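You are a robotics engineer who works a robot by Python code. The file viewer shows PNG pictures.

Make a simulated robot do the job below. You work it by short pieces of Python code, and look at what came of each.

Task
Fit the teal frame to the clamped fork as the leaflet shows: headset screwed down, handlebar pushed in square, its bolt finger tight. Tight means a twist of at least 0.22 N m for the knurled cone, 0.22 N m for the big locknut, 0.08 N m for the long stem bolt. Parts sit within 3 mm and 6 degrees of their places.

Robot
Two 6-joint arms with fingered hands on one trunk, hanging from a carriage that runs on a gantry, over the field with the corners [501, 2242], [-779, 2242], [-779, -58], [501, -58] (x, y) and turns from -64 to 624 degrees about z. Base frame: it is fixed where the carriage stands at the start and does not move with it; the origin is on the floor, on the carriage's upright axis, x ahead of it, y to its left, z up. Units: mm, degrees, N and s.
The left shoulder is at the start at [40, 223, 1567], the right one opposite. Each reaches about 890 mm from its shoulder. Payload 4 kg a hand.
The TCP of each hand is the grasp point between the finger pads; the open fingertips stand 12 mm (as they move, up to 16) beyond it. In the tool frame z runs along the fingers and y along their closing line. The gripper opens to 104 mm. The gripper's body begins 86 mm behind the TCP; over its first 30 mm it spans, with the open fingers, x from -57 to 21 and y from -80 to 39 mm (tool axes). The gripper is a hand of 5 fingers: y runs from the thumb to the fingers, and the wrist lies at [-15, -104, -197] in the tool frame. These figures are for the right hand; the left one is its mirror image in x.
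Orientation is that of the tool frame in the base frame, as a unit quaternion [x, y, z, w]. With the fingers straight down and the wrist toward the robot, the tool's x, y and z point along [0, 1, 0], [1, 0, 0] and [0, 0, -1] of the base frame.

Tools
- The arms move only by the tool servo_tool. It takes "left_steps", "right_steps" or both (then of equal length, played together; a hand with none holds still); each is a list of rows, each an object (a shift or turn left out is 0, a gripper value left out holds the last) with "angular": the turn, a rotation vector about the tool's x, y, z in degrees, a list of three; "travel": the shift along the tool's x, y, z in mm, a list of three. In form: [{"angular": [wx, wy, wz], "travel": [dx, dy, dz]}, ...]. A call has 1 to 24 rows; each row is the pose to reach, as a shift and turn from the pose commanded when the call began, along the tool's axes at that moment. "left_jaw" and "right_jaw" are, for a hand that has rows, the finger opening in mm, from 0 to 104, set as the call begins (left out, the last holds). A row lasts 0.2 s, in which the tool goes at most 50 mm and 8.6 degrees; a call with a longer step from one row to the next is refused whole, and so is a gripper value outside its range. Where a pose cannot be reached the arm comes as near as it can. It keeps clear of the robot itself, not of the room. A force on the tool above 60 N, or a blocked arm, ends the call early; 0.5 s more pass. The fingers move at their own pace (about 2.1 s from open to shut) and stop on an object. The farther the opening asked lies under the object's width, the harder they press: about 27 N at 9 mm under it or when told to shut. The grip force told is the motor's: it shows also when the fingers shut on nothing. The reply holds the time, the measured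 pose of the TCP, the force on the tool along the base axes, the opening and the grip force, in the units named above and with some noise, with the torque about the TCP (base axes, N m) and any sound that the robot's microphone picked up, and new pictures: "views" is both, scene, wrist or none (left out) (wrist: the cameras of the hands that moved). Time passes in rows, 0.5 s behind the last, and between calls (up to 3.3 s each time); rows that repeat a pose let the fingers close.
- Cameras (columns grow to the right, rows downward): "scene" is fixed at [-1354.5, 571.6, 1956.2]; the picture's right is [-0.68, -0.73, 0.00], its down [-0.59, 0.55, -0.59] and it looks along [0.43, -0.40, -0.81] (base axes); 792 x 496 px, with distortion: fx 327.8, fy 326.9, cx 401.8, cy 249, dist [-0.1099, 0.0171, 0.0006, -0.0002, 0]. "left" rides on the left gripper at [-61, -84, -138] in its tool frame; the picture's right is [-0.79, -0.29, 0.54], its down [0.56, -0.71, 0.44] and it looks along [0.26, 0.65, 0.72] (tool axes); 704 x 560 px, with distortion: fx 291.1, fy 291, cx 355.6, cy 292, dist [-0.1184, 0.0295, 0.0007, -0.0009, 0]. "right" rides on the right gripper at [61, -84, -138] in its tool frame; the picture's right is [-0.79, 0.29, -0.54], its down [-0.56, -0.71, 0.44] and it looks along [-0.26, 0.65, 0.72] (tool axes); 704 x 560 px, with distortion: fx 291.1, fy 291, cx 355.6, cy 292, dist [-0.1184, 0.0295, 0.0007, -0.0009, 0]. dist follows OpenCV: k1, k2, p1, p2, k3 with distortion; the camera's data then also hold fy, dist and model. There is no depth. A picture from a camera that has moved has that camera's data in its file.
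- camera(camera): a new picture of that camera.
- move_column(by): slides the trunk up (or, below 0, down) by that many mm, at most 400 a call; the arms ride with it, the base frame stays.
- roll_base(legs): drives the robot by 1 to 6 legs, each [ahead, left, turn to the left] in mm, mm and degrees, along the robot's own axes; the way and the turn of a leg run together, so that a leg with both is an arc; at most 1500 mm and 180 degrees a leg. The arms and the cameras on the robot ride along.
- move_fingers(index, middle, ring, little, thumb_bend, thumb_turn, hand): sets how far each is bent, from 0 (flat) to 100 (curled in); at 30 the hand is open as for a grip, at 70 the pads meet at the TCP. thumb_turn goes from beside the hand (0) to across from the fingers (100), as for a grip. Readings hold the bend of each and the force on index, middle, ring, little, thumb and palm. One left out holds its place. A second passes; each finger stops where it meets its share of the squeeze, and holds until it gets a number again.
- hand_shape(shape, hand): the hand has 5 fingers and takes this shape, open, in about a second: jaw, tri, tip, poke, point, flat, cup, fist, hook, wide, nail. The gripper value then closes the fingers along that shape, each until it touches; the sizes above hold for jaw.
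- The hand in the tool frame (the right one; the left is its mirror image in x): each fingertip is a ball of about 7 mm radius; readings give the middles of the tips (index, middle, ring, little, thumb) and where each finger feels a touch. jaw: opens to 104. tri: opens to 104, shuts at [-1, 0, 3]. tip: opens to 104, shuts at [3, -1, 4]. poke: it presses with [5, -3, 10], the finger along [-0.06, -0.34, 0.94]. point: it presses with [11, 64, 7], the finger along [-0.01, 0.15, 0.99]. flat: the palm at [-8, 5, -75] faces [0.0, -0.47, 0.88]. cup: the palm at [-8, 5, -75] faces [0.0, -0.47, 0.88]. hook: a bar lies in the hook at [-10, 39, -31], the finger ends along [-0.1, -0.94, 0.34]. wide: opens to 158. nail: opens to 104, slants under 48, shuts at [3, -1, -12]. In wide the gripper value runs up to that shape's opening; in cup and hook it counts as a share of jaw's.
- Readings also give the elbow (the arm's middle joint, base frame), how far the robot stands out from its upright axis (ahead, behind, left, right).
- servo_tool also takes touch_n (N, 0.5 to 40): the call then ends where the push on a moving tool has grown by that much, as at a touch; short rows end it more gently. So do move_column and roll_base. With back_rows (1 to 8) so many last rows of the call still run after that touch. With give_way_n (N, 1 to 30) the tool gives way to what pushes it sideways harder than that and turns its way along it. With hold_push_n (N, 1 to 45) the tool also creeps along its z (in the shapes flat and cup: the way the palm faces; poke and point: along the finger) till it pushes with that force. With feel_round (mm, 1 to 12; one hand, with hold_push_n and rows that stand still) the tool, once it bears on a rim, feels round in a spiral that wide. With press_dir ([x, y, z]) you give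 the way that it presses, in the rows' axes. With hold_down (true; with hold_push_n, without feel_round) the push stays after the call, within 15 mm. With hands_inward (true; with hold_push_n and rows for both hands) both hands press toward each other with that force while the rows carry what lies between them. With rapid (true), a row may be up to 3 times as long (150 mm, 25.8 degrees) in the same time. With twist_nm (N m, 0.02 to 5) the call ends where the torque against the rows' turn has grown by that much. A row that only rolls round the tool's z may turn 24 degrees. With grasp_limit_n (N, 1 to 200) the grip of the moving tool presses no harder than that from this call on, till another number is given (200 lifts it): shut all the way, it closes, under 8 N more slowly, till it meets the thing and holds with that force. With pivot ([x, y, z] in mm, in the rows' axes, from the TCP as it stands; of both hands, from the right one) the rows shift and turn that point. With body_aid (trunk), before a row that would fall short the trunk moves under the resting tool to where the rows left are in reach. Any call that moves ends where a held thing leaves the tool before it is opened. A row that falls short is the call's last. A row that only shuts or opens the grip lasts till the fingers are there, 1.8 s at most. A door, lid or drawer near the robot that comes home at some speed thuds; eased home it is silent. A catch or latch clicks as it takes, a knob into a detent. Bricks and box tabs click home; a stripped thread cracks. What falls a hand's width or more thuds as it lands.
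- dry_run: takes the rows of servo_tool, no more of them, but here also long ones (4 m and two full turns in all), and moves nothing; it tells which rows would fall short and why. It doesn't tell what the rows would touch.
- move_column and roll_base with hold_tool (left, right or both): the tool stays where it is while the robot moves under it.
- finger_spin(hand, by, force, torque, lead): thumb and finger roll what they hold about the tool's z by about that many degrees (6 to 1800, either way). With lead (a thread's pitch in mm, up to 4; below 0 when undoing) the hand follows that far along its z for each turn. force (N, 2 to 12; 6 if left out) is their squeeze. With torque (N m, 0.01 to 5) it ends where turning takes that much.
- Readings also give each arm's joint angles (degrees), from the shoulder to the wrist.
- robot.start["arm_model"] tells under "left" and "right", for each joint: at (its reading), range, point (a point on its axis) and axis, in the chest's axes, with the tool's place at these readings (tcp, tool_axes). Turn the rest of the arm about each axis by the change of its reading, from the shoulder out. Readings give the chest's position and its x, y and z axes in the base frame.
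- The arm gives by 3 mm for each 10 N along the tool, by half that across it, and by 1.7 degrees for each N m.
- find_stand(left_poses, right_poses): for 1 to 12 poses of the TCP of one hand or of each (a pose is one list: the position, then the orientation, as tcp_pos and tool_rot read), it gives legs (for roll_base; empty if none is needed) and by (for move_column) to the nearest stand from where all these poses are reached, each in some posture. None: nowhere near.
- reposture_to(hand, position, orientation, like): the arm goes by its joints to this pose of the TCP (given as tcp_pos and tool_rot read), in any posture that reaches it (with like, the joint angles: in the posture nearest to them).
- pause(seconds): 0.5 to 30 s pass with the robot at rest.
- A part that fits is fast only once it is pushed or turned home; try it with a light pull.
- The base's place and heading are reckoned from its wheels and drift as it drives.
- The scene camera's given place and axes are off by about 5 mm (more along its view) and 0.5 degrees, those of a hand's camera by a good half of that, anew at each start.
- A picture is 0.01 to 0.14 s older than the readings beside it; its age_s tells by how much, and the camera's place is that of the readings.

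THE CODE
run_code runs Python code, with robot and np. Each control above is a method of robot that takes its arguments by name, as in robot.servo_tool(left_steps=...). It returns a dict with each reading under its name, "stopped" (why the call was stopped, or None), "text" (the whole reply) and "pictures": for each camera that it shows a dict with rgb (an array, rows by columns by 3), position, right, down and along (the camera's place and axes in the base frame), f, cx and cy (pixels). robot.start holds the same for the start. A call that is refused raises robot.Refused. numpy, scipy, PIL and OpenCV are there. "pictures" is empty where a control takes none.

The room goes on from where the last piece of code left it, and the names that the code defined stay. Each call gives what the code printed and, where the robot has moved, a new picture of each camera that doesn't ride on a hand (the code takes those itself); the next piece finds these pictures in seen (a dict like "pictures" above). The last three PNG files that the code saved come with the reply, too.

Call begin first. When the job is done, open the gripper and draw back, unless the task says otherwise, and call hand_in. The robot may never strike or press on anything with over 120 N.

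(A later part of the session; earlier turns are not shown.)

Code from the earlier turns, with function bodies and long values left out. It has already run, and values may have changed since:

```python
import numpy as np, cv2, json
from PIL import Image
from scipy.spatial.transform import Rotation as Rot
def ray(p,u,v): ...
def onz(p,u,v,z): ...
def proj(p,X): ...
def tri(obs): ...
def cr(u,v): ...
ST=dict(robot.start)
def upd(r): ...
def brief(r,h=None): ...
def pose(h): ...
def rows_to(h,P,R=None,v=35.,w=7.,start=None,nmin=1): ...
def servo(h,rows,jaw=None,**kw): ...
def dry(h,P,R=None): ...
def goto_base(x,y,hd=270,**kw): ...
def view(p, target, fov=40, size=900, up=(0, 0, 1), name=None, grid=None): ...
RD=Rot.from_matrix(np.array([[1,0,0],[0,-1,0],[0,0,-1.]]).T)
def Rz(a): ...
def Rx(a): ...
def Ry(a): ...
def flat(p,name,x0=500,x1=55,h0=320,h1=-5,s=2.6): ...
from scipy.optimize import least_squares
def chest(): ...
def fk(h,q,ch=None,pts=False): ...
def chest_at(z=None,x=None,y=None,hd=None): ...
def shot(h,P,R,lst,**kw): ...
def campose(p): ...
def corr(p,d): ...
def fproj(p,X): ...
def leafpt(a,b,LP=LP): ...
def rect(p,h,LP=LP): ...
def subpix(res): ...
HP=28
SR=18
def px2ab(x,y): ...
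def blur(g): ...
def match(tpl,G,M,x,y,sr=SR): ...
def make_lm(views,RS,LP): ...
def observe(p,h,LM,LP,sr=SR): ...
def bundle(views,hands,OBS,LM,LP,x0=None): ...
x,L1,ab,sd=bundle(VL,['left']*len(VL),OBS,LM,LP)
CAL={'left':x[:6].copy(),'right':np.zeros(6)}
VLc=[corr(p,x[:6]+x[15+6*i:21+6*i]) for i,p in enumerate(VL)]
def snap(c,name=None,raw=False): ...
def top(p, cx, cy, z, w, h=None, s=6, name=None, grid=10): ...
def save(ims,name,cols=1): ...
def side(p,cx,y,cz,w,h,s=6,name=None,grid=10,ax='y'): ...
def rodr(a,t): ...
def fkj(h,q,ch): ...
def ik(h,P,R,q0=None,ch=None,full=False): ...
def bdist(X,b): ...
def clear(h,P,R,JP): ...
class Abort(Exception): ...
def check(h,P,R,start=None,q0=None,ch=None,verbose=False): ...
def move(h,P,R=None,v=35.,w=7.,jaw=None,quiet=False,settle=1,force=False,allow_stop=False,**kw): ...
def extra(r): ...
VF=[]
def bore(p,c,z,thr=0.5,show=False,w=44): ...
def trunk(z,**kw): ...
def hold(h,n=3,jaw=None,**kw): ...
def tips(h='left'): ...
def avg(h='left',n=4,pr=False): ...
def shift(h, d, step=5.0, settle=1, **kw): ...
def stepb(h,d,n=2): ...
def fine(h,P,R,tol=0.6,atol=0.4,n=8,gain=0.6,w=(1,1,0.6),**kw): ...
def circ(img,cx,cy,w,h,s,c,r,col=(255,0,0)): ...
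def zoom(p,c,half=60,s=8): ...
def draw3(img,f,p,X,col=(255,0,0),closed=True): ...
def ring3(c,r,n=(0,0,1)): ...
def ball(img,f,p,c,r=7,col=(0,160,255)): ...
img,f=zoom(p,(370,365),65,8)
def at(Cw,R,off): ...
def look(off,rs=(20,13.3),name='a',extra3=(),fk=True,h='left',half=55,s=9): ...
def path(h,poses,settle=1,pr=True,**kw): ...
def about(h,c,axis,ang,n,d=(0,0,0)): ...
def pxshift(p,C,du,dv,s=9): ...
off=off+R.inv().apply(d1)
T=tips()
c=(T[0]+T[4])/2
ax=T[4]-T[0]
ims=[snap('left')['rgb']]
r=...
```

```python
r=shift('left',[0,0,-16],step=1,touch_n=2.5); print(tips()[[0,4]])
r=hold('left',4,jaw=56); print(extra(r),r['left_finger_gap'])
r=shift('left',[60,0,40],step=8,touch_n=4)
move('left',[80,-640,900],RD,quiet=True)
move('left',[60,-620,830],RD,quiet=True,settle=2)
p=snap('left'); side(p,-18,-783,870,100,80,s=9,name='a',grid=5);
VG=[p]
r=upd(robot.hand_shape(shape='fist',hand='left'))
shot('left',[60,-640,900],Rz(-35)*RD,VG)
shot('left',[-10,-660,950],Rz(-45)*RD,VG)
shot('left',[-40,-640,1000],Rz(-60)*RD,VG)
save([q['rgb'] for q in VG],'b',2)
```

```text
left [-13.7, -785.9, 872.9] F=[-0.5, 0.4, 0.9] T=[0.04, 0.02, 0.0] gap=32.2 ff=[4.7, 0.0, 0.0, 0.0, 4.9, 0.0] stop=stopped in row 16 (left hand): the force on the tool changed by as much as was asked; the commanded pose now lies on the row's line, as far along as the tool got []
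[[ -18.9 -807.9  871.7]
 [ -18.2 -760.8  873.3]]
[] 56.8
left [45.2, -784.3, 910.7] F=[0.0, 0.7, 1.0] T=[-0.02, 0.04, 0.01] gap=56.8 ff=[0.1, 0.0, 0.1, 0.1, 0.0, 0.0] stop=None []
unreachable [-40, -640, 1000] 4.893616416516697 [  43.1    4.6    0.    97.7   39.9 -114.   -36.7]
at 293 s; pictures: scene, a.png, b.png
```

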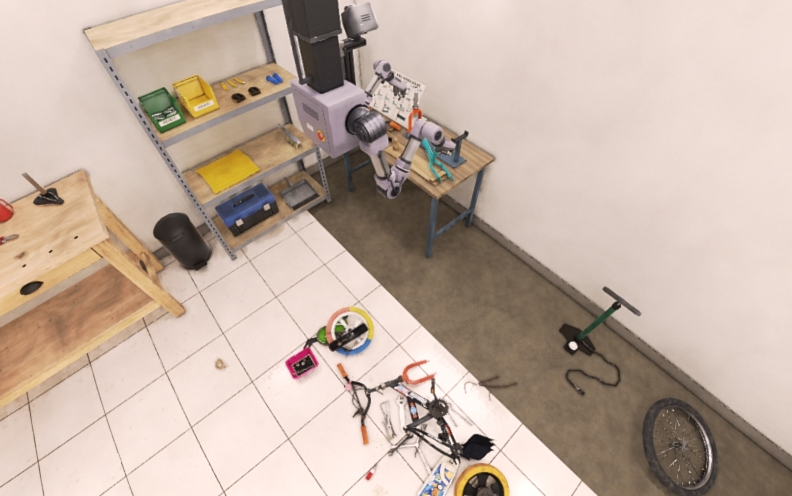

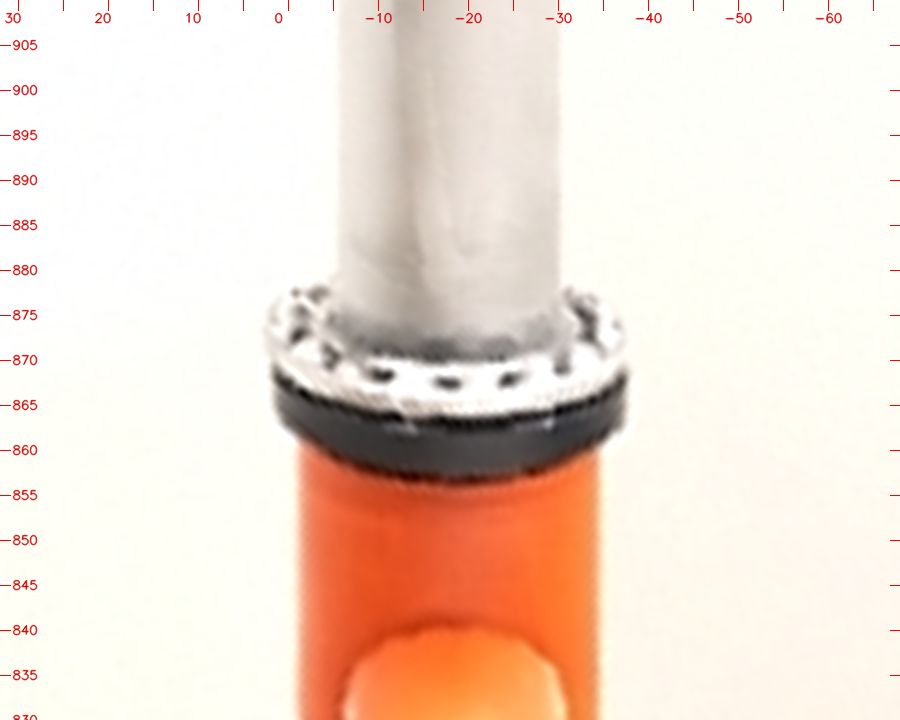

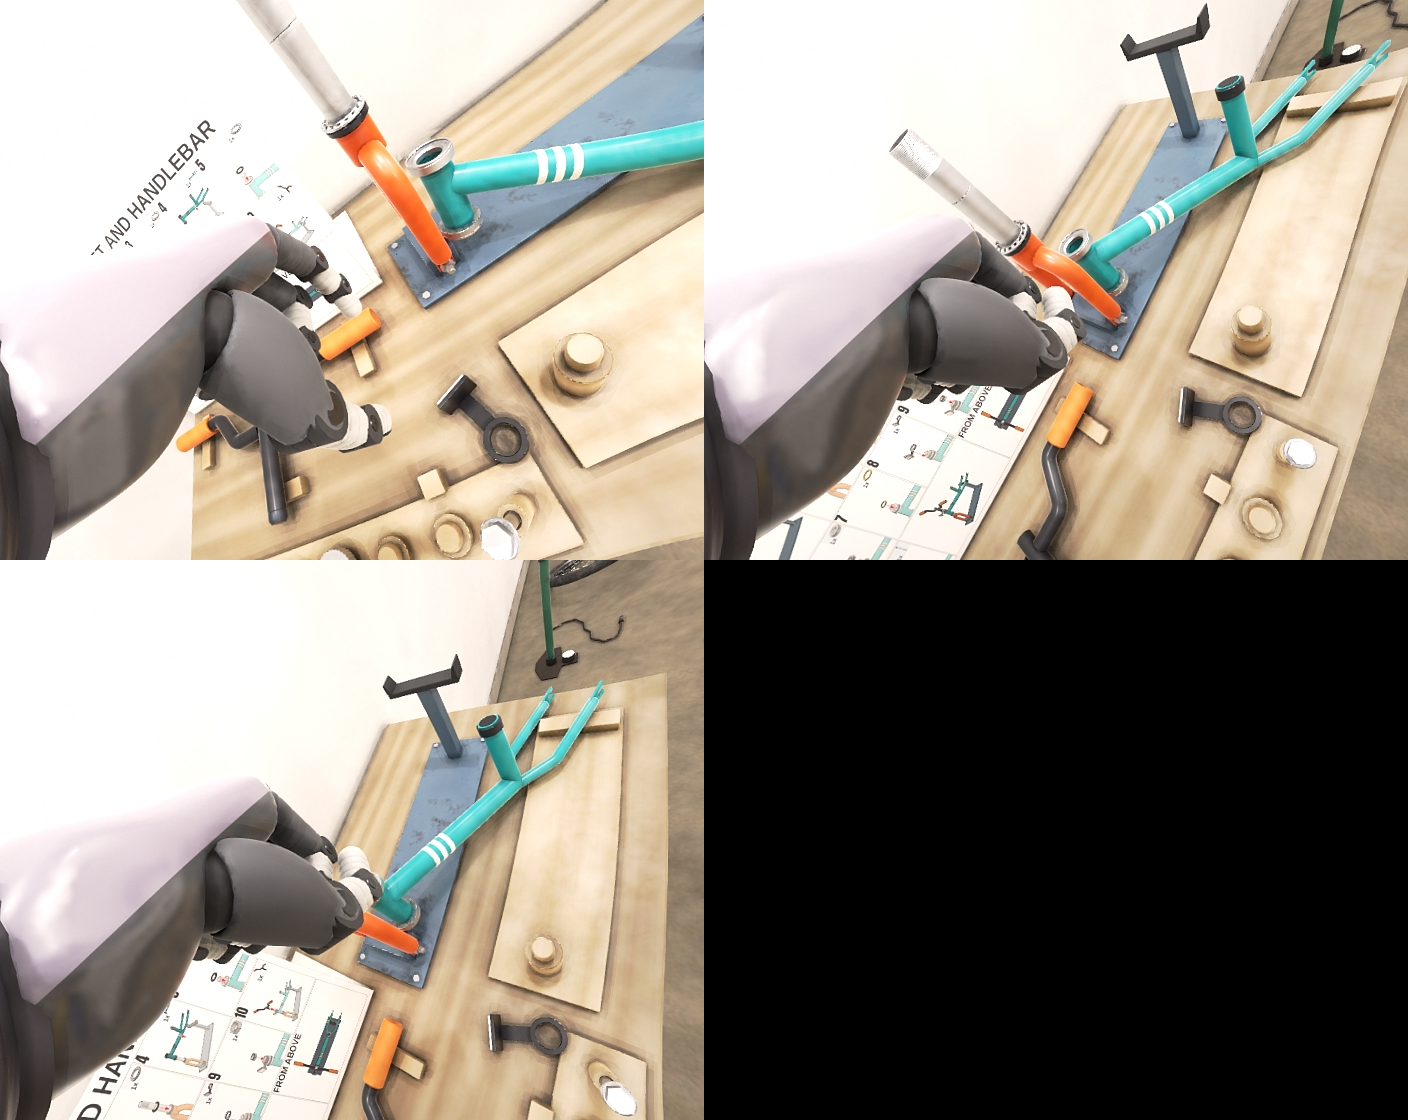

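```python
def crop(p,X,half=60,s=5,label=None):
    uv=fproj(p,np.array(X,float))[0]; img,f=zoom(p,uv,half,s); return img,f
ims=[]
for p in (VF[1],VF[3],VF[5],VG[1]):
    ims.append(top(p,-63,-774,797,80,s=4.4))
for p in (VF[1],VF[3],VF[5],VG[1]):
    ims.append(top(p,-55,-774,707,80,s=4.4))
for p in (VF[2],VF[3],VG[1],VG[2]):
    ims.append(top(p,-316,-676,803,80,s=4.4))
save(ims,'a',4)
W=[view(p,[-400,-700,740],fov=50,size=(700,620)) for p in (VF[2],VG[1],VG[2],VF[3])]
save([w['rgb'] for w in W],'b',2)
```

```text
at 293 s; pictures: a.png, b.png
```

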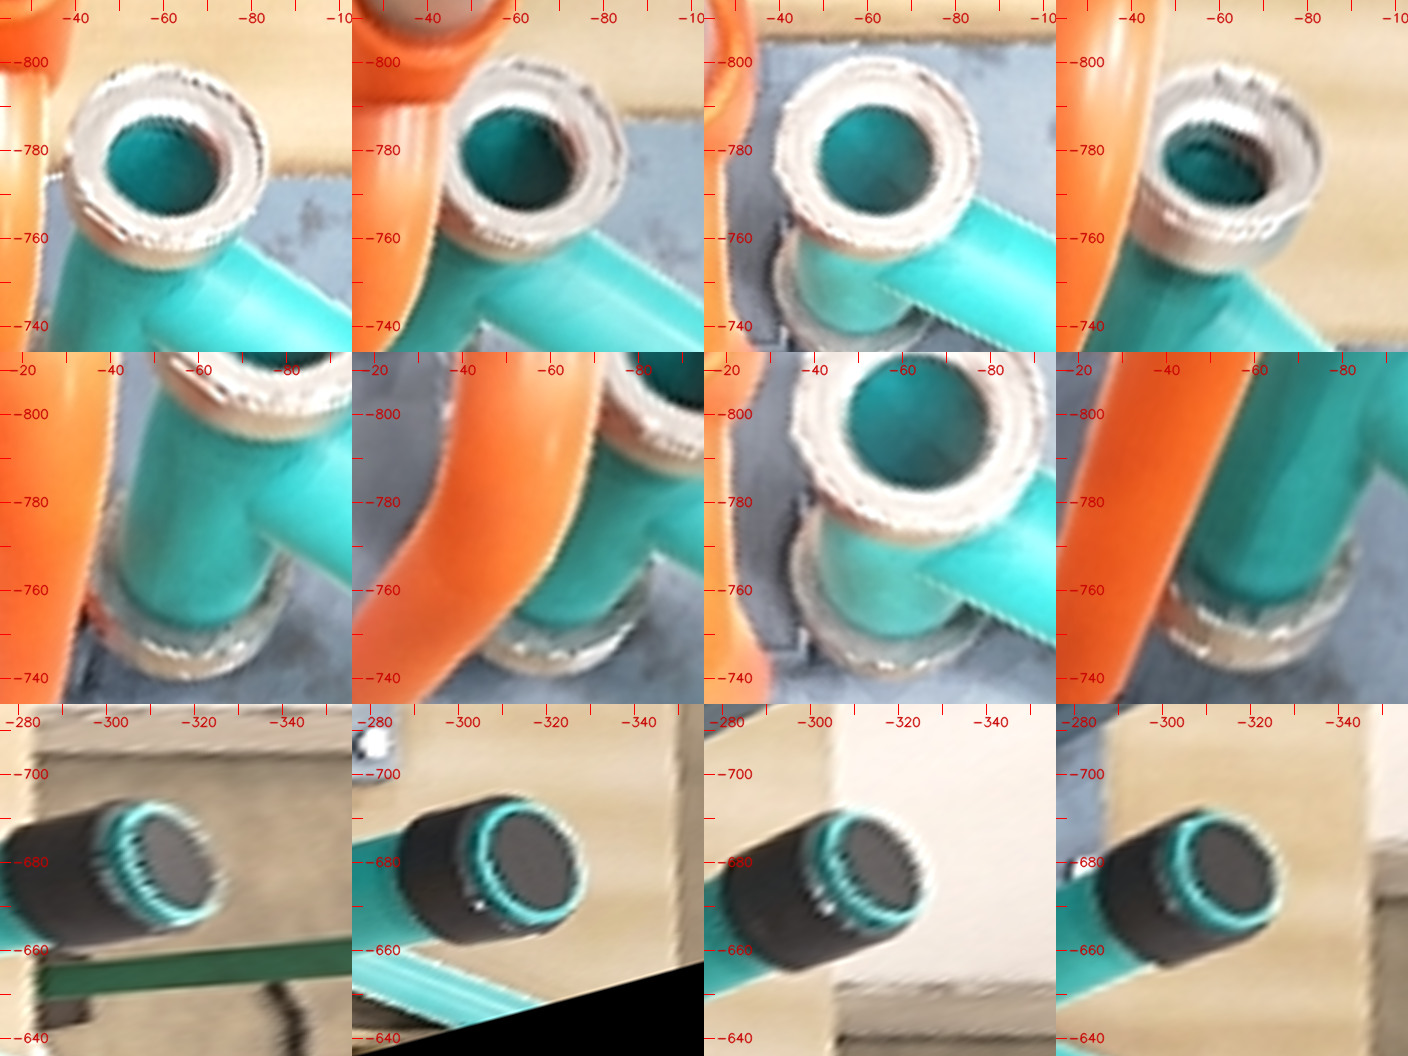

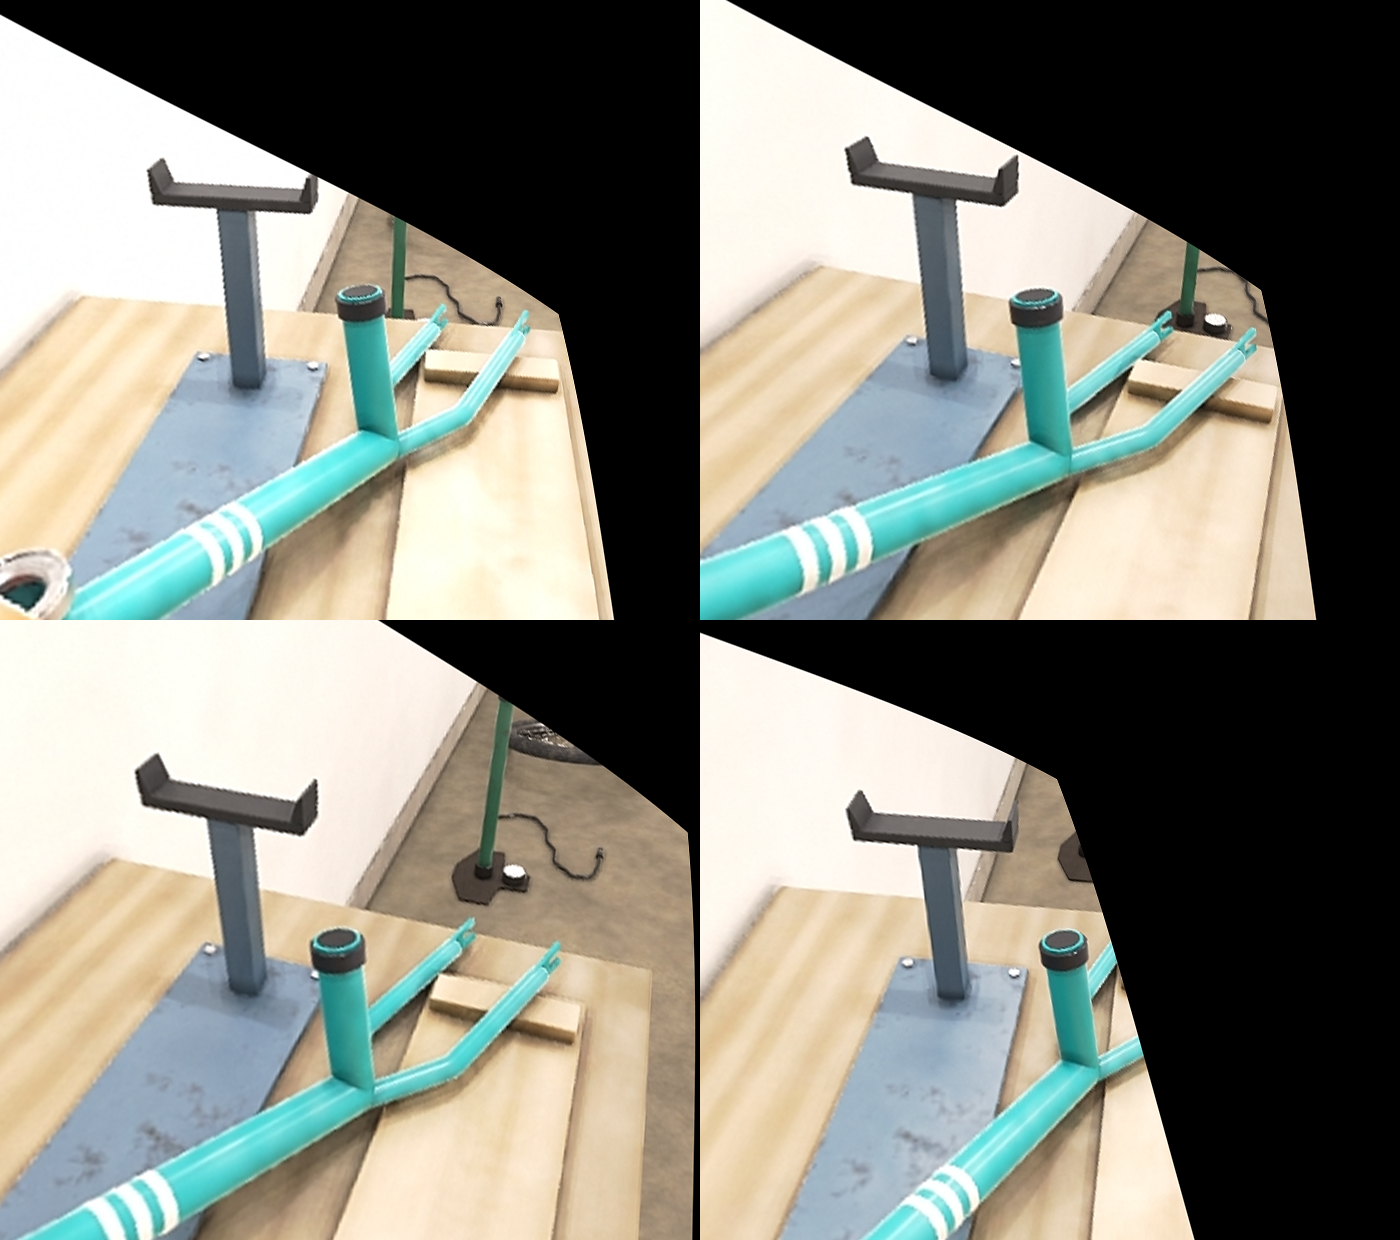

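```python
move('left',[30,-540,960],RD,quiet=True)
goto_base(20,-56,-90); brief(ST)
def shot(h,P,R,lst,**kw):
    try: em,q2,worst,q=check(h,P,R)
    except Exception as e: print(e); return
    if em>2 or q2<-7 or worst[0]<15: print('skip',P,round(em,1),round(q2),worst); return
    move(h,P,R,quiet=True,settle=2,**kw); p=snap(h); lst.append(p); return p
VR=[]
shot('right',[-200,-560,930],Rz(15)*RD,VR)
shot('right',[-150,-600,920],Rz(35)*RD,VR)
shot('right',[-120,-600,900],Rz(55)*RD,VR)
shot('right',[-160,-600,930],Rz(50)*Rx(-25)*RD,VR)
shot('right',[-60,-600,900],Ry(-30)*Rz(40)*RD,VR)
shot('right',[-20,-600,880],Ry(-40)*Rz(50)*RD,VR)
shot('right',[-100,-640,900],Ry(-30)*Rz(10)*RD,VR)
shot('right',[-200,-660,900],Rz(20)*RD,VR)
shot('right',[-260,-700,900],RD,VR)
shot('right',[-330,-700,920],Rz(-20)*RD,VR)
shot('right',[-400,-660,900],Rz(-10)*RD,VR)
print(len(VR))
save([cv2.resize(q['rgb'],None,fx=.5,fy=.5,interpolation=cv2.INTER_AREA) for q in VR],'a',4)
```

```text
base [21.7, -52.6, -89.4] None [21.5, -54.5, 1229.7]
t=297.0 stop=None
 left: pos=[301.2, -533.5, 959.0] F=[0.6, -0.6, 0.2] T=[0.0, 0.06, -0.03] gap=0.1 g=0.0 ff=[0.1, 0.0, 0.0, 0.0, 0.0, 0.0]
 right: pos=[-250.4, -482.3, 922.6] F=[1.1, 0.8, 0.1] T=[-0.01, 0.06, -0.01] gap=0.0 g=0.1 ff=[0.0, 0.1, 0.1, 0.0, 0.1, 0.1]
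right at [-203.8 -559.8  931.5] err 4.1mm 0.5deg F=[-0.2, -0.1, 0.3] gap=0.0 stop=None []
skip [-150, -600, 920] 0.0 -8 (np.float64(209.81703156302444), 'fork')
skip [-120, -600, 900] 0.0 -7 (np.float64(179.14261911630223), 'fork')
9
at 311 s; pictures: scene, a.png
```

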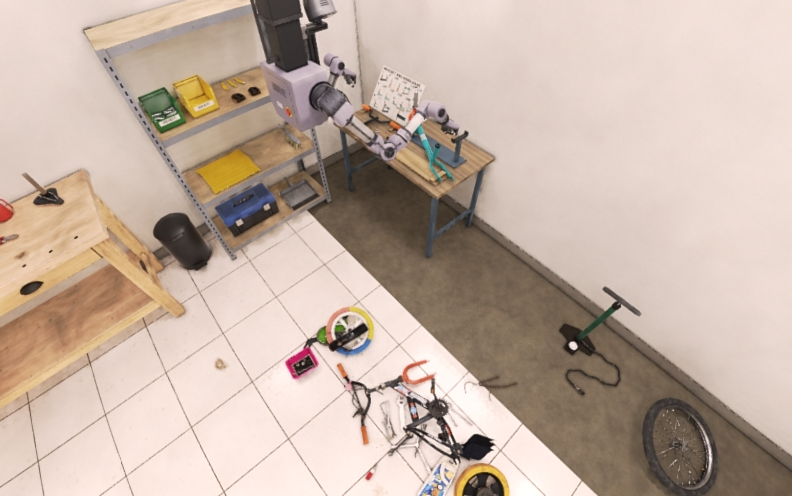

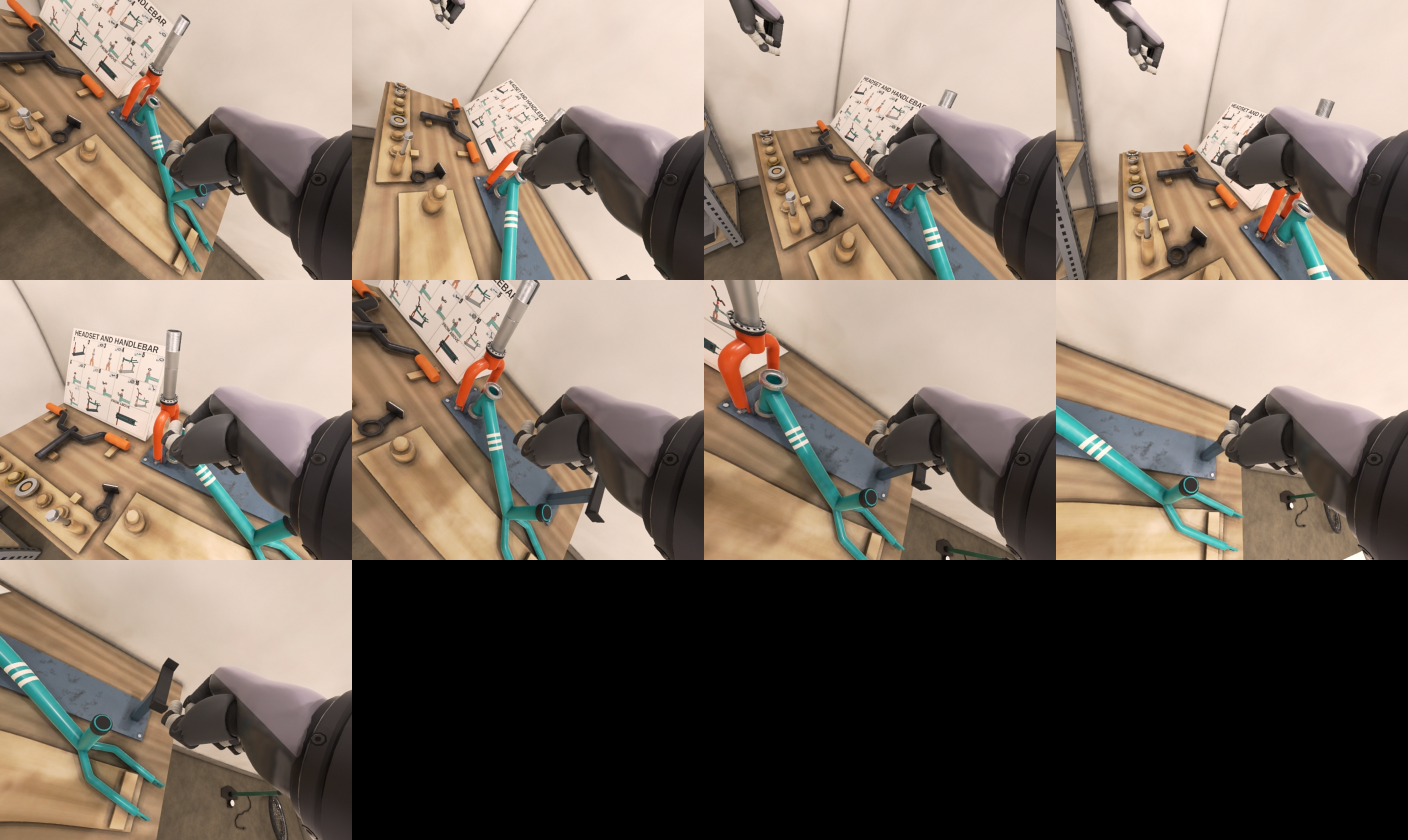

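```python
XL=leafpt(ab[:,0],ab[:,1],L1)
# rebuild templates in the refined plane
RS1=[rect(p,'left',L1) for p in VLc]; LM1=make_lm(VLc,RS1,L1); XL1=np.array([leafpt(*px2ab(l['x'],l['y']),L1) for l in LM1]); print(len(LM1))
move('right',[-260,-560,950],RD,quiet=True)
VN=[]
shot('left',[280,-600,900],RD,VN); shot('left',[260,-660,880],Rz(10)*RD,VN); shot('left',[230,-660,900],Rz(-20)*RD,VN)
def match(tpl,G,M,x,y,sr=SR,thr=0.75):
    k=HP+sr
    if y-k<0 or x-k<0 or y+k>=G.shape[0] or x+k>=G.shape[1]: return None
    if M[y-HP-6:y+HP+7,x-HP-6:x+HP+7].min()==0: return None
    s=subpix(cv2.matchTemplate(G[y-k:y+k+1,x-k:x+k+1],tpl,cv2.TM_CCOEFF_NORMED))
    if s is None or s[2]<thr: return None
    return x+s[0]-sr,y+s[1]-sr
def drifted(X,d): # leaflet-frame point -> present reckoned frame
    c=np.array([0,-780,0.]); return Rz(d[2]).apply(np.array(X)-c)+c+[d[0],d[1],0]
def register(views,calr=False,sr=26):
    O=[observe(p,p['hand'],LM1,L1,sr) for p in views]; print([len(o) for o in O])
    keep=[i for i,o in enumerate(O) if len(o)>=8]; views=[views[i] for i in keep]; O=[O[i] for i in keep]; n=len(views)
    J=[np.array([j for j,_ in o]) for o in O]; UV=[np.array([u for _,u in o]) for o in O]
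    def f(x):
        X=drifted(XL1,x[:3]); r=[]
        for i,p in enumerate(views):
            d=x[9+6*i:15+6*i]+(x[3:9] if (calr and p['hand']=='right') else 0)
            r.append(((fproj(corr(p,d),X[J[i]])-UV[i])/0.4).ravel())
        r.append((x[9:].reshape(n,6)/np.array([.6,.6,.6,.1,.1,.1])).ravel()); r.append(x[3:9]/np.array([4,4,5,.4,.4,.4])); r.append(x[:3]/np.array([10,10,1]))
        return np.concatenate(r)
    s=least_squares(f,np.zeros(9+6*n),loss='soft_l1',f_scale=1.5)
    sd=np.sqrt(np.diag(np.linalg.inv(s.jac.T@s.jac)))
    print('drift',np.round(s.x[:3],2).tolist(),np.round(sd[:3],2).tolist(),'mount',np.round(s.x[3:9],2).tolist(),np.round(sd[3:9],2).tolist(),'rms',np.sqrt(np.mean(s.fun**2)).round(2))
    return s.x
xr=register(VN+VR,calr=True); print(xr[9:].reshape(-1,6))
register(VG+VF);
```

```text
167
skip [260, -660, 880] 0.0 -8 (np.float64(142.7183), 'shelf')
[113, 38, 95, 133, 100, 29, 166, 80, 0, 0, 0]
drift [-1.05, 0.53, -0.02] [0.6, 0.62, 0.09] mount [0.76, 0.66, -3.64, -0.02, 0.16, 0.08] [0.81, 0.63, 0.65, 0.07, 0.07, 0.07] rms 0.24
[[ 0.   0.  -0.8  0.   0.1  0. ]
 [ 0.6 -0.1  1.  -0.   0.1  0. ]
 [ 0.4  0.3 -0.8  0.1 -0.   0. ]
 [ 0.7  0.1  0.4  0.   0.1 -0. ]
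 [-0.2 -0.4  0.1 -0.  -0.1  0.1]
 [ 0.3  0.3  0.1 -0.1  0.1  0. ]
 [-1.5 -0.1 -0.4 -0.1 -0.1 -0.1]
 [-0.1 -0.2  0.4  0.1  0.  -0. ]]
[27, 15, 24, 10, 0, 13, 37, 3, 60]
drift [-0.7, -0.01, 0.01] [0.41, 0.6, 0.09] mount [0.0, 0.0, 0.0, 0.0, -0.0, -0.0] [4.0, 4.0, 5.0, 0.4, 0.4, 0.4] rms 0.35
at 315 s; pictures: scene
```

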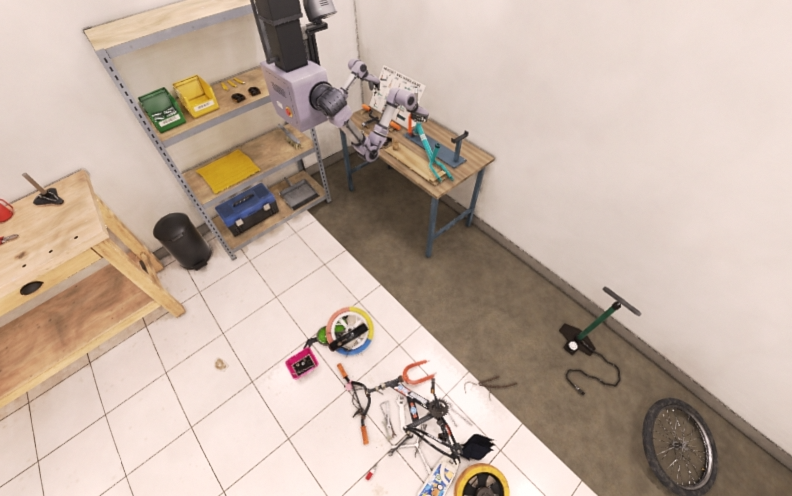

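```python
CAL['right']=xr[3:9].copy()
VRc=[corr(p,CAL['right']) for p in VR]
W2=[view(VRc[i],[-340,-700,740],fov=70,size=(700,620)) for i in (0,5,6,8)]
save([w['rgb'] for w in W2],'b',2)
```

```text
at 315 s; pictures: b.png
```

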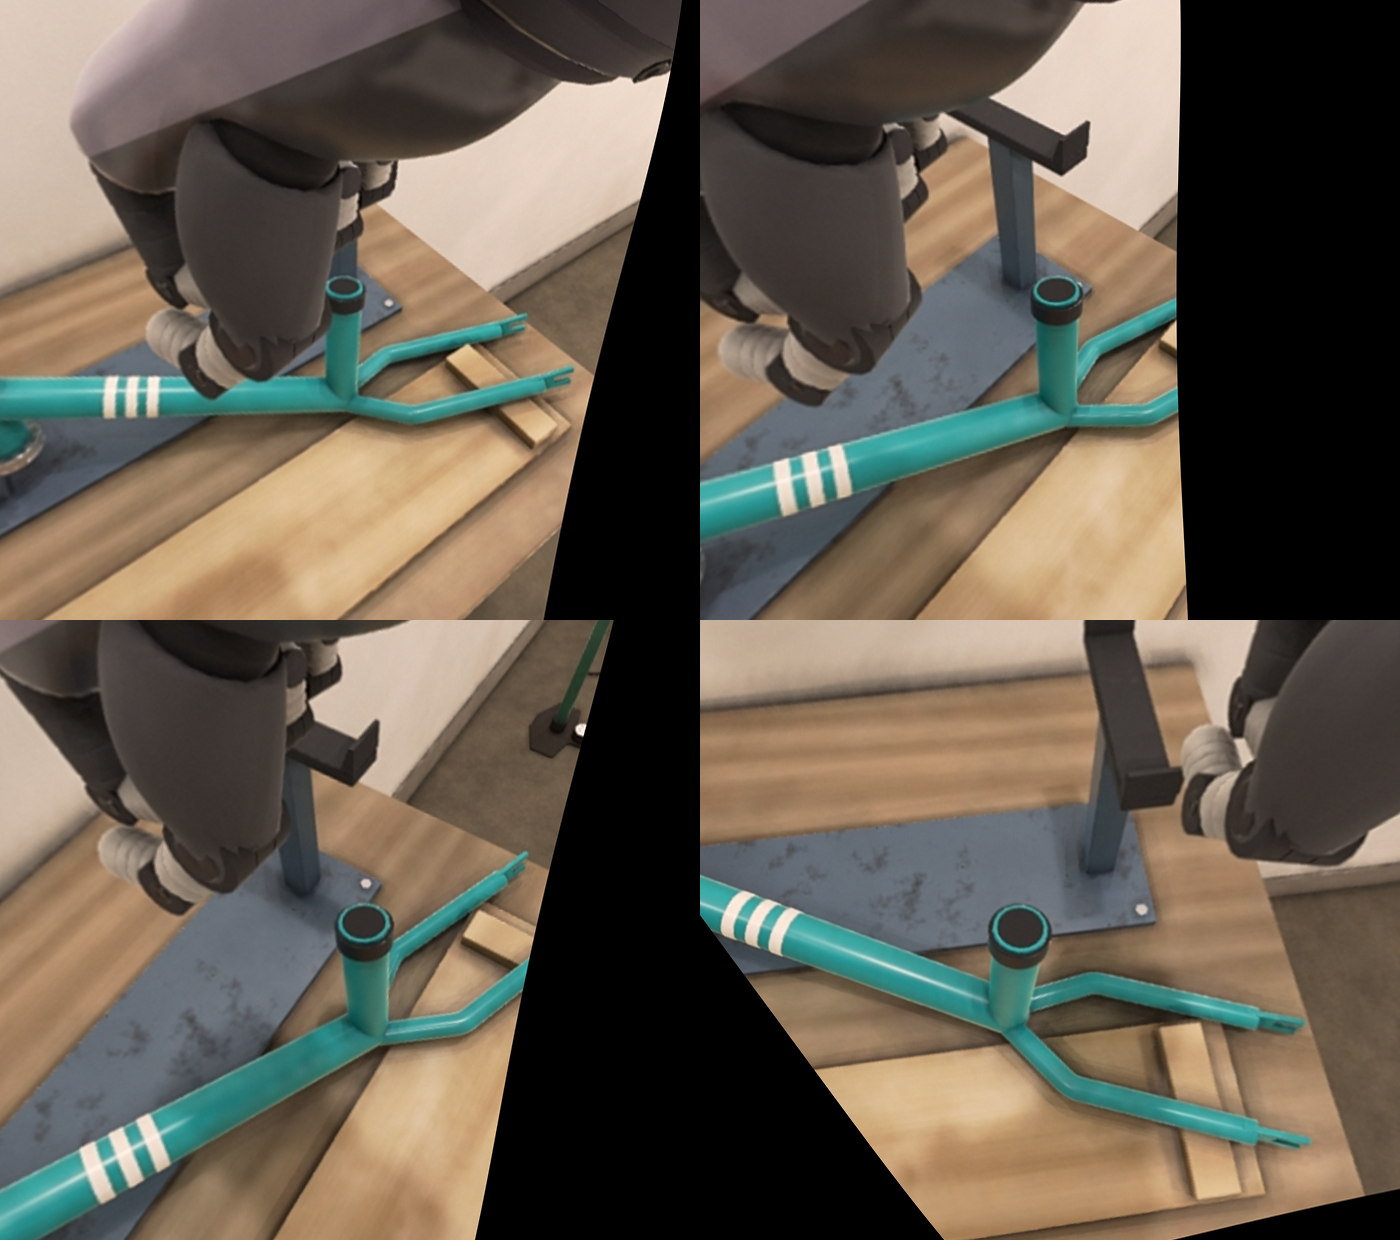

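```python
a,b=W,W2
pts={'seat':[(a[0],360,293),(a[1],336,297),(a[2],337,319),(a[3],363,319),(b[0],345,288),(b[1],357,292),(b[2],364,301),(b[3],320,307)],
'farend':[(b[0],501,329),(b[2],503,258),(b[3],557,398),(a[1],452,331),(a[2],455,322)],
'nearend':[(b[0],544,383),(b[3],556,513),(a[1],537,350),(a[2],540,348)],
'nearbend':[(b[0],414,414),(b[1],462,412),(b[2],467,404),(b[3],373,469),(a[1],452,440),(a[2],448,452)],
'farbend':[(b[0],393,355),(b[3],392,361),(b[1],392,348)],
'stripe':[(b[0],131,397),(b[1],112,480),(b[2],125,538),(b[3],60,302),(a[0],225,543),(a[1],130,550)],
'lipNF':[(a[1],297,174),(a[2],303,179),(b[1],363,142),(b[2],355,126),(b[3],428,152)],
'lipNR':[(a[1],318,156),(a[2],317,160),(b[1],389,121),(b[2],378,100),(b[3],480,148)],
'lipFF':[(a[0],148,168),(a[1],146,149),(a[2],136,150),(a[3],146,189)],
'lipFR':[(a[0],163,158),(a[1],166,137),(a[2],156,134),(a[3],160,170)],
'floorFF':[(a[0],162,194),(a[1],160,168),(a[2],148,170),(a[3],158,211)],
'screwNR':[(a[0],314,366),(a[3],315,352),(b[0],388,302),(b[2],366,263),(b[3],442,289)],
'screwFR':[(a[0],204,356),(a[1],211,341),(a[2],208,328),(a[3],208,342)],
}
FP={}
for k,o in pts.items(): FP[k],e=tri(o); print(k,FP[k],e)
# teal tube axis by silhouettes
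def tealmask(img):
    h=cv2.cvtColor(img,cv2.COLOR_RGB2HSV); return ((h[...,0]>72)&(h[...,0]<98)&(h[...,1]>60)).astype('u1')
def silhouette(p,A,B,ts,rmax=26):
    A,B=np.array(A,float),np.array(B,float); d=(B-A)/np.linalg.norm(B-A); m=cv2.GaussianBlur(tealmask(p['rgb']).astype('f4'),(0,0),0.7); out=[]
    for t in ts:
        c=A+(B-A)*t; n=np.cross(d,c-p['position']); n/=np.linalg.norm(n); s=np.arange(-rmax,rmax,.1)
        uv=fproj(p,c+np.outer(s,n)).astype('f4')
        if uv.min()<2 or uv[:,0].max()>701 or uv[:,1].max()>557: continue
        v=cv2.remap(m,uv[:,0][None],uv[:,1][None],cv2.INTER_LINEAR)[0]; i=np.where(v>.5)[0]
        if len(i)<50 or i[0]<5 or i[-1]>len(s)-5: continue
        out.append((c+n*(s[i[0]]+s[i[-1]])/2,n,s[i[-1]]-s[i[0]]))
    return out
def fitaxis(views,A,B,ts,wr=(24,40),**kw):
    A,B=np.array(A,float),np.array(B,float); d=(B-A)/np.linalg.norm(B-A); e1=np.cross(d,[0.1,0.2,1] if abs(d[2])<.8 else [1,0,0]); e1/=np.linalg.norm(e1); e2=np.cross(d,e1); rows=[];rhs=[];ws=[]
    for p in views:
        for c,n,w in silhouette(p,A,B,ts,**kw):
            if not wr[0]<w<wr[1]: continue
            t=(c-A)@d/np.linalg.norm(B-A); rows.append([(1-t)*n@e1,(1-t)*n@e2,t*n@e1,t*n@e2]); rhs.append(n@(c-A)); ws.append(w)
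    rows=np.array(rows);rhs=np.array(rhs)
    s=least_squares(lambda x:rows@x-rhs,np.zeros(4),loss='soft_l1',f_scale=.5); x=s.x
    print('n',len(rhs),'dia %.1f'%np.median(ws),'rms %.2f'%np.std(s.fun),'sv',np.linalg.svd(rows)[1])
    return A+x[0]*e1+x[1]*e2,B+x[2]*e1+x[3]*e2
A,B=[-61,-774,768],[-300,-674,705]
for it in range(2): A,B=fitaxis([VF[0],VF[1],VF[2],VF[3],VF[5],VG[0],VG[1],VG[2],VRc[1],VRc[5],VRc[6],VRc[7],VRc[8]],A,B,[.15,.2,.25,.55,.6,.65,.7,.75,.8])
print(A,B,(B-A)/np.linalg.norm(B-A)*100); MT=(A,B)
```

```text
seat [-321.9 -680.   797.3] [0.9, 0.9, 0.5, 1.3, 1.9, 2.2, 0.9, 1.1]
farend [-479.1 -633.8  684.2] [3.2, 2.0, 1.5, 3.1, 0.8]
nearend [-451.9 -562.1  699.2] [3.3, 0.6, 2.2, 0.9]
nearbend [-343.6 -603.6  687.4] [4.0, 9.5, 2.1, 1.0, 1.0, 5.8]
farbend [-371.7 -677.7  672.7] [4.1, 3.3, 1.2]
stripe [-153.1 -728.6  735.9] [1.4, 1.0, 1.2, 3.1, 2.0, 1.2]
lipNF [-381.1 -726.   852. ] [4.1, 1.6, 2.0, 3.0, 2.3]
lipNR [-402.7 -722.8  856.2] [1.0, 0.6, 1.6, 1.0, 1.3]
lipFF [-376.1 -842.1  856.2] [1.0, 0.5, 1.2, 0.5]
lipFR [-400.  -840.3  857.1] [0.2, 0.7, 0.8, 0.8]
floorFF [-377.4 -835.6  839.6] [2.3, 2.6, 1.4, 2.4]
screwNR [-418.5 -734.   670.6] [0.2, 0.3, 1.9, 1.3, 1.2]
screwFR [-414.8 -831.9  673.3] [0.2, 0.9, 0.4, 0.9]
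n 63 dia 29.7 rms 0.81 sv [5.5 2.7 1.1 0.5]
n 106 dia 30.5 rms 0.94 sv [7.1 3.2 1.7 0.7]
[ -59.1 -773.1  762. ] [-293.5 -669.2  688. ] [-87.8  38.9 -27.7]
at 315 s; pictures: none, as the robot has not moved
```

```python
A,B=MT; dm=(B-A)/np.linalg.norm(B-A)
xt=-dm; yt=np.cross(xt,[0,0,1.]); yt/=np.linalg.norm(yt); zt=np.cross(xt,yt); print(xt*100,yt*100,zt*100)
RF=Rot.from_matrix(np.stack([xt,yt,zt],1)); GC=A+172*dm; print(GC)
move('left',[260,-600,1000],RD,quiet=True)
r=upd(robot.hand_shape(shape='jaw',hand='right'))
move('right',GC-160*zt,RF,jaw=66)
move('right',GC-60*zt,RF,v=20,settle=2)
print(ST['right_fingertips'])
p=snap('right','right')
img,f=zoom(p,fproj(p,GC)[0],150,3); draw3(img,f,p,np.array([A+dm*t for t in np.linspace(0,275,20)]),closed=False); draw3(img,f,p,ring3(GC,15,dm)); Image.fromarray(img).save('a.png')
```

```text
[ 87.8 -38.9  27.7] [-40.5 -91.4   0. ] [ 25.4 -11.2 -96.1]
[-210.1 -706.1  714.3]
Traceback (most recent call last):
  File "code52", line 5, in <module>
    move('left',[260,-600,1000],RD,quiet=True)
    ~~~~^^^^^^^^^^^^^^^^^^^^^^^^^^^^^^^^^^^^^^
  File "code24", line 46, in move
    if not force and (em>2 or q2<-7 or worst[0]<15): raise Abort(f'{h} {P}: ik err {em:.1f} minq2 {q2:.1f} clear {worst} q {q}')
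                                                     ^^^^^^^^^^^^^^^^^^^^^^^^^^^^^^^^^^^^^^^^^^^^^^^^^^^^^^^^^^^^^^^^^^^^^^^^^^^
Abort: left [260, -600, 1000]: ik err 0.0 minq2 -7.8 clear (np.float64(142.61829999999998), 'shelf') q [  32.8   -7.8    0.   113.6   -7.9 -109.1   -3.6]
at 315 s; pictures: none, as the robot has not moved
```

```python
move('left',[270,-620,980],Rz(-25)*RD,quiet=True)
r=upd(robot.hand_shape(shape='jaw',hand='right'))
move('right',GC-160*zt,RF,jaw=66)
move('right',GC-60*zt,RF,v=20,settle=2)
print(ST['right_fingertips'])
p=snap('right','right')
img,f=zoom(p,fproj(p,GC)[0],150,3); draw3(img,f,p,np.array([A+dm*t for t in np.linspace(0,275,20)]),closed=False); draw3(img,f,p,ring3(GC,15,dm)); Image.fromarray(img).save('a.png')
```

```text
right at [-250.  -689.5  865.9] err 2.6mm 0.4deg F=[0.4, 0.3, 0.5] gap=66.4 stop=None []
right at [-225.  -700.1  773.5] err 1.7mm 0.2deg F=[1.5, 0.2, -0.2] gap=66.3 stop=None []
[[8.7, 40.1, 3.8], [-10.7, 40.1, 3.9], [-29.1, 41.0, -0.5], [-52.1, 40.1, -11.9], [0.4, -40.7, 3.6]]
at 320 s; pictures: scene, right.png, a.png
```

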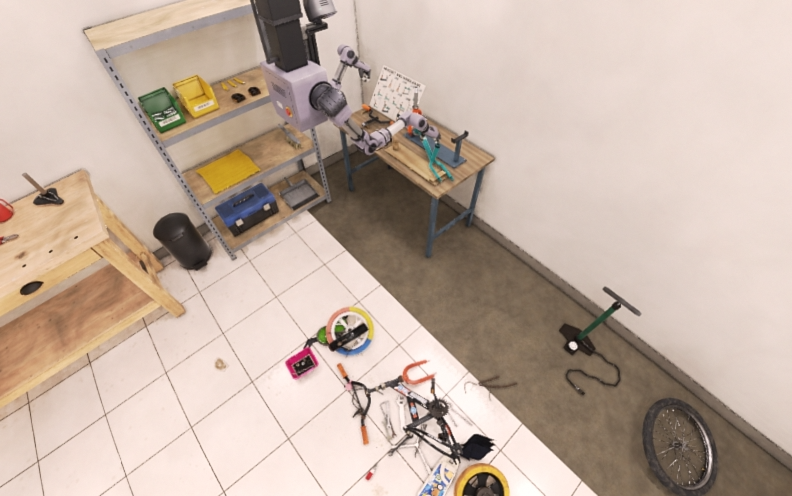

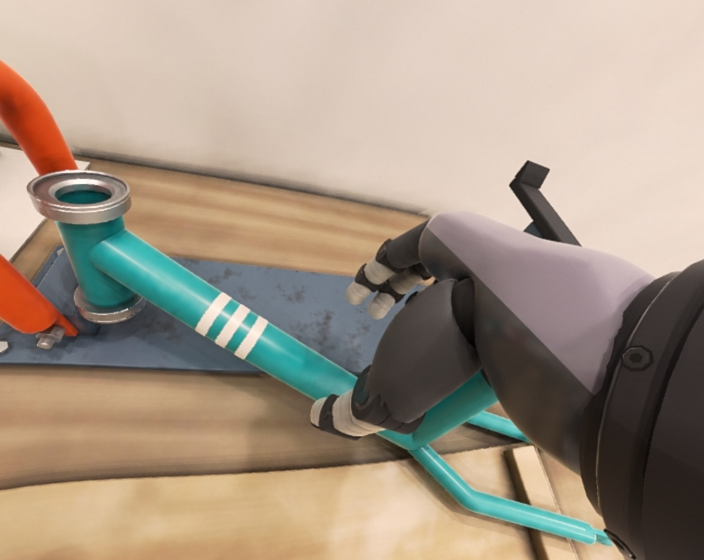

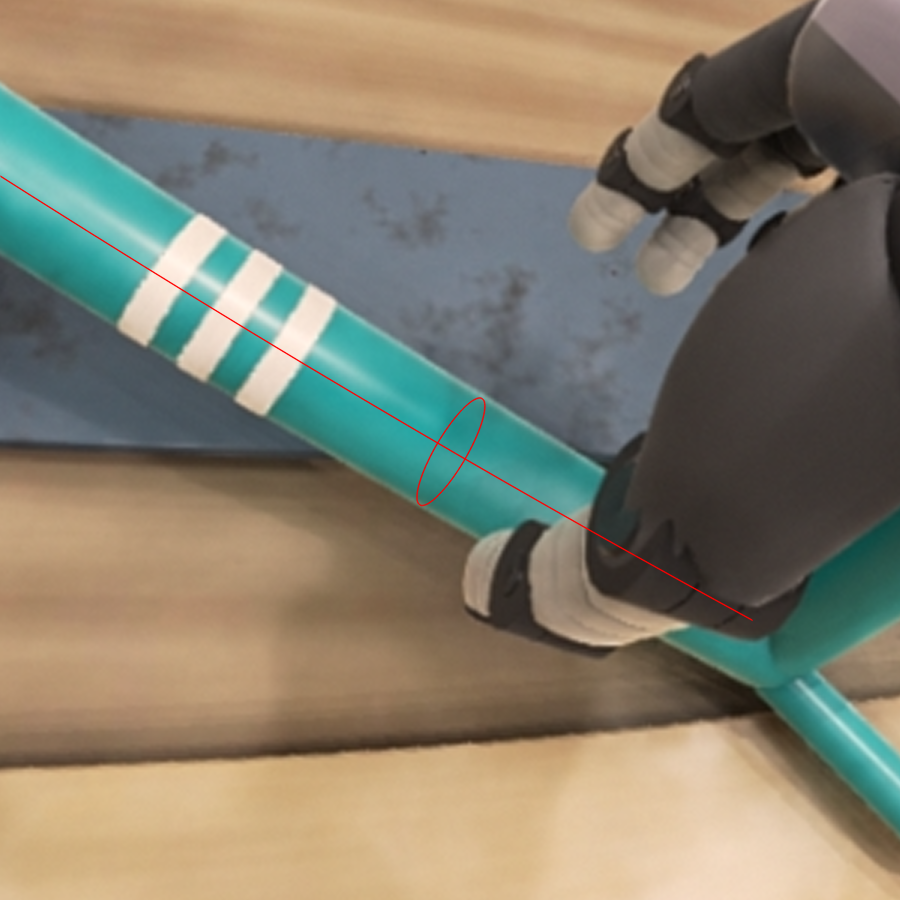

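```python
r=move('right',GC+6*zt,RF,v=4,touch_n=3,allow_stop=True)
brief(r,'right')
if not r['stopped']:
    avg('right',4); F0=ST['right_ft_force'].copy(); T0=ST['right_wrist_torque'].copy(); print(F0,T0.round(3).tolist())
    r=hold('right',10,jaw=10,grasp_limit_n=40); brief(r,'right'); print(r['right_fingertips'],r['right_bend'],extra(r))
p=snap('right','right'); q=snap('left'); view(q,[-200,-720,760],fov=50,size=(900,700),name='a');
```

```text
right at [-209.7 -705.2  708. ] err 2.0mm 0.2deg F=[0.1, 0.2, 0.9] gap=66.3 stop=None []
t=324.1 stop=None
 right: pos=[-209.7, -705.2, 708.0] F=[0.1, 0.2, 0.9] T=[0.03, 0.02, -0.05] gap=66.3 g=0.1 ff=[0.1, 0.0, 0.0, 0.0, 0.0, 0.0]
[-0.7  0.  -0.2] [-0.008, -0.01, 0.015]
t=330.4 stop=None
 right: pos=[-208.4, -705.9, 708.0] F=[-0.3, -0.3, -1.1] T=[-0.02, 0.11, 0.19] gap=19.0 g=27.1 ff=[12.4, 5.6, 4.4, 2.5, 24.4, 0.0]
[[7.5, 16.0, 3.8], [-10.3, 16.1, 4.4], [-27.2, 18.4, -0.5], [-47.3, 19.0, -12.0], [0.0, -16.7, 2.1]] [64.0, 63.0, 62.0, 62.0, 61.0, 100.0] []
at 330 s; pictures: scene, right.png, a.png
```

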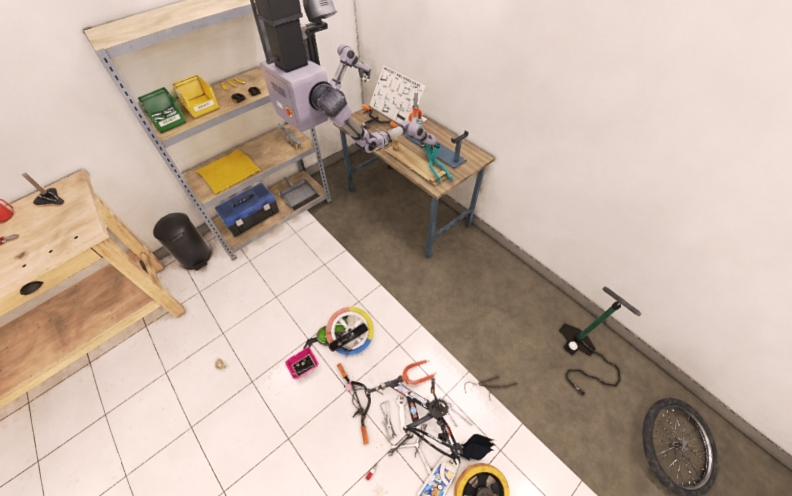

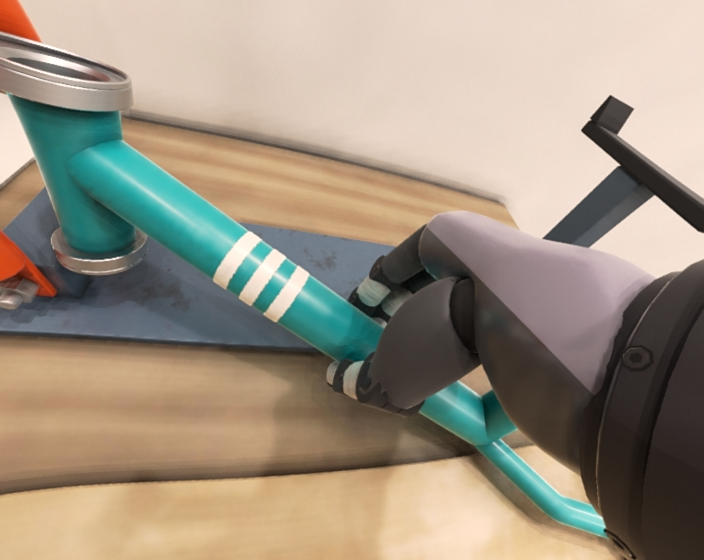

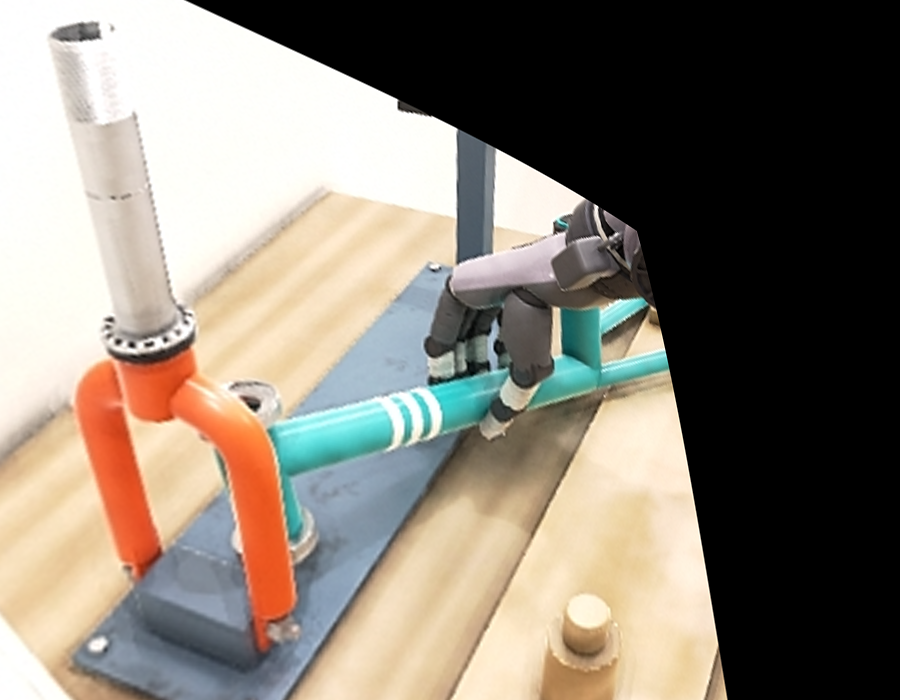

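```python
G0=p
r=shift('right',[-3,1,10],step=1.2)
avg('right',3); print(ST['right_ft_force'],ST['right_wrist_torque'].round(3).tolist())
r=shift('right',[-10,4,20],step=2)
avg('right',4); F=ST['right_ft_force']-F0; Tq=ST['right_wrist_torque']-T0; print(F,Tq.round(3).tolist(),'com offset',np.cross(F,Tq)/(F@F)*1000,ST['right_fingertips'].tolist())
p=snap('right'); save([G0['rgb'],p['rgb']],'b',2); q=snap('left'); view(q,[-200,-720,760],fov=50,size=(900,700),name='a');
```

```text
right [-212.6, -705.3, 718.7] F=[0.5, -1.0, -7.1] T=[-0.05, 0.0, 0.13] gap=19.0 ff=[11.2, 5.6, 5.8, 1.1, 22.8, 0.1] stop=None []
[ 0.4 -1.2 -6.9] [-0.05, -0.047, 0.14]
right [-222.3, -701.3, 739.0] F=[0.0, -0.2, -6.8] T=[-0.02, -0.17, 0.13] gap=18.8 ff=[9.3, 5.3, 6.5, 0.8, 19.6, 0.0] stop=None []
[ 0.6 -0.7 -6.8] [-0.038, -0.105, 0.13] com offset [-17.    3.6  -2. ] [[7.1, 13.3, 3.1], [-10.3, 16.1, 4.4], [-27.2, 18.4, -0.5], [-47.0, 18.3, -11.2], [0.2, -14.5, 2.0]]
at 340 s; pictures: scene, b.png, a.png
```

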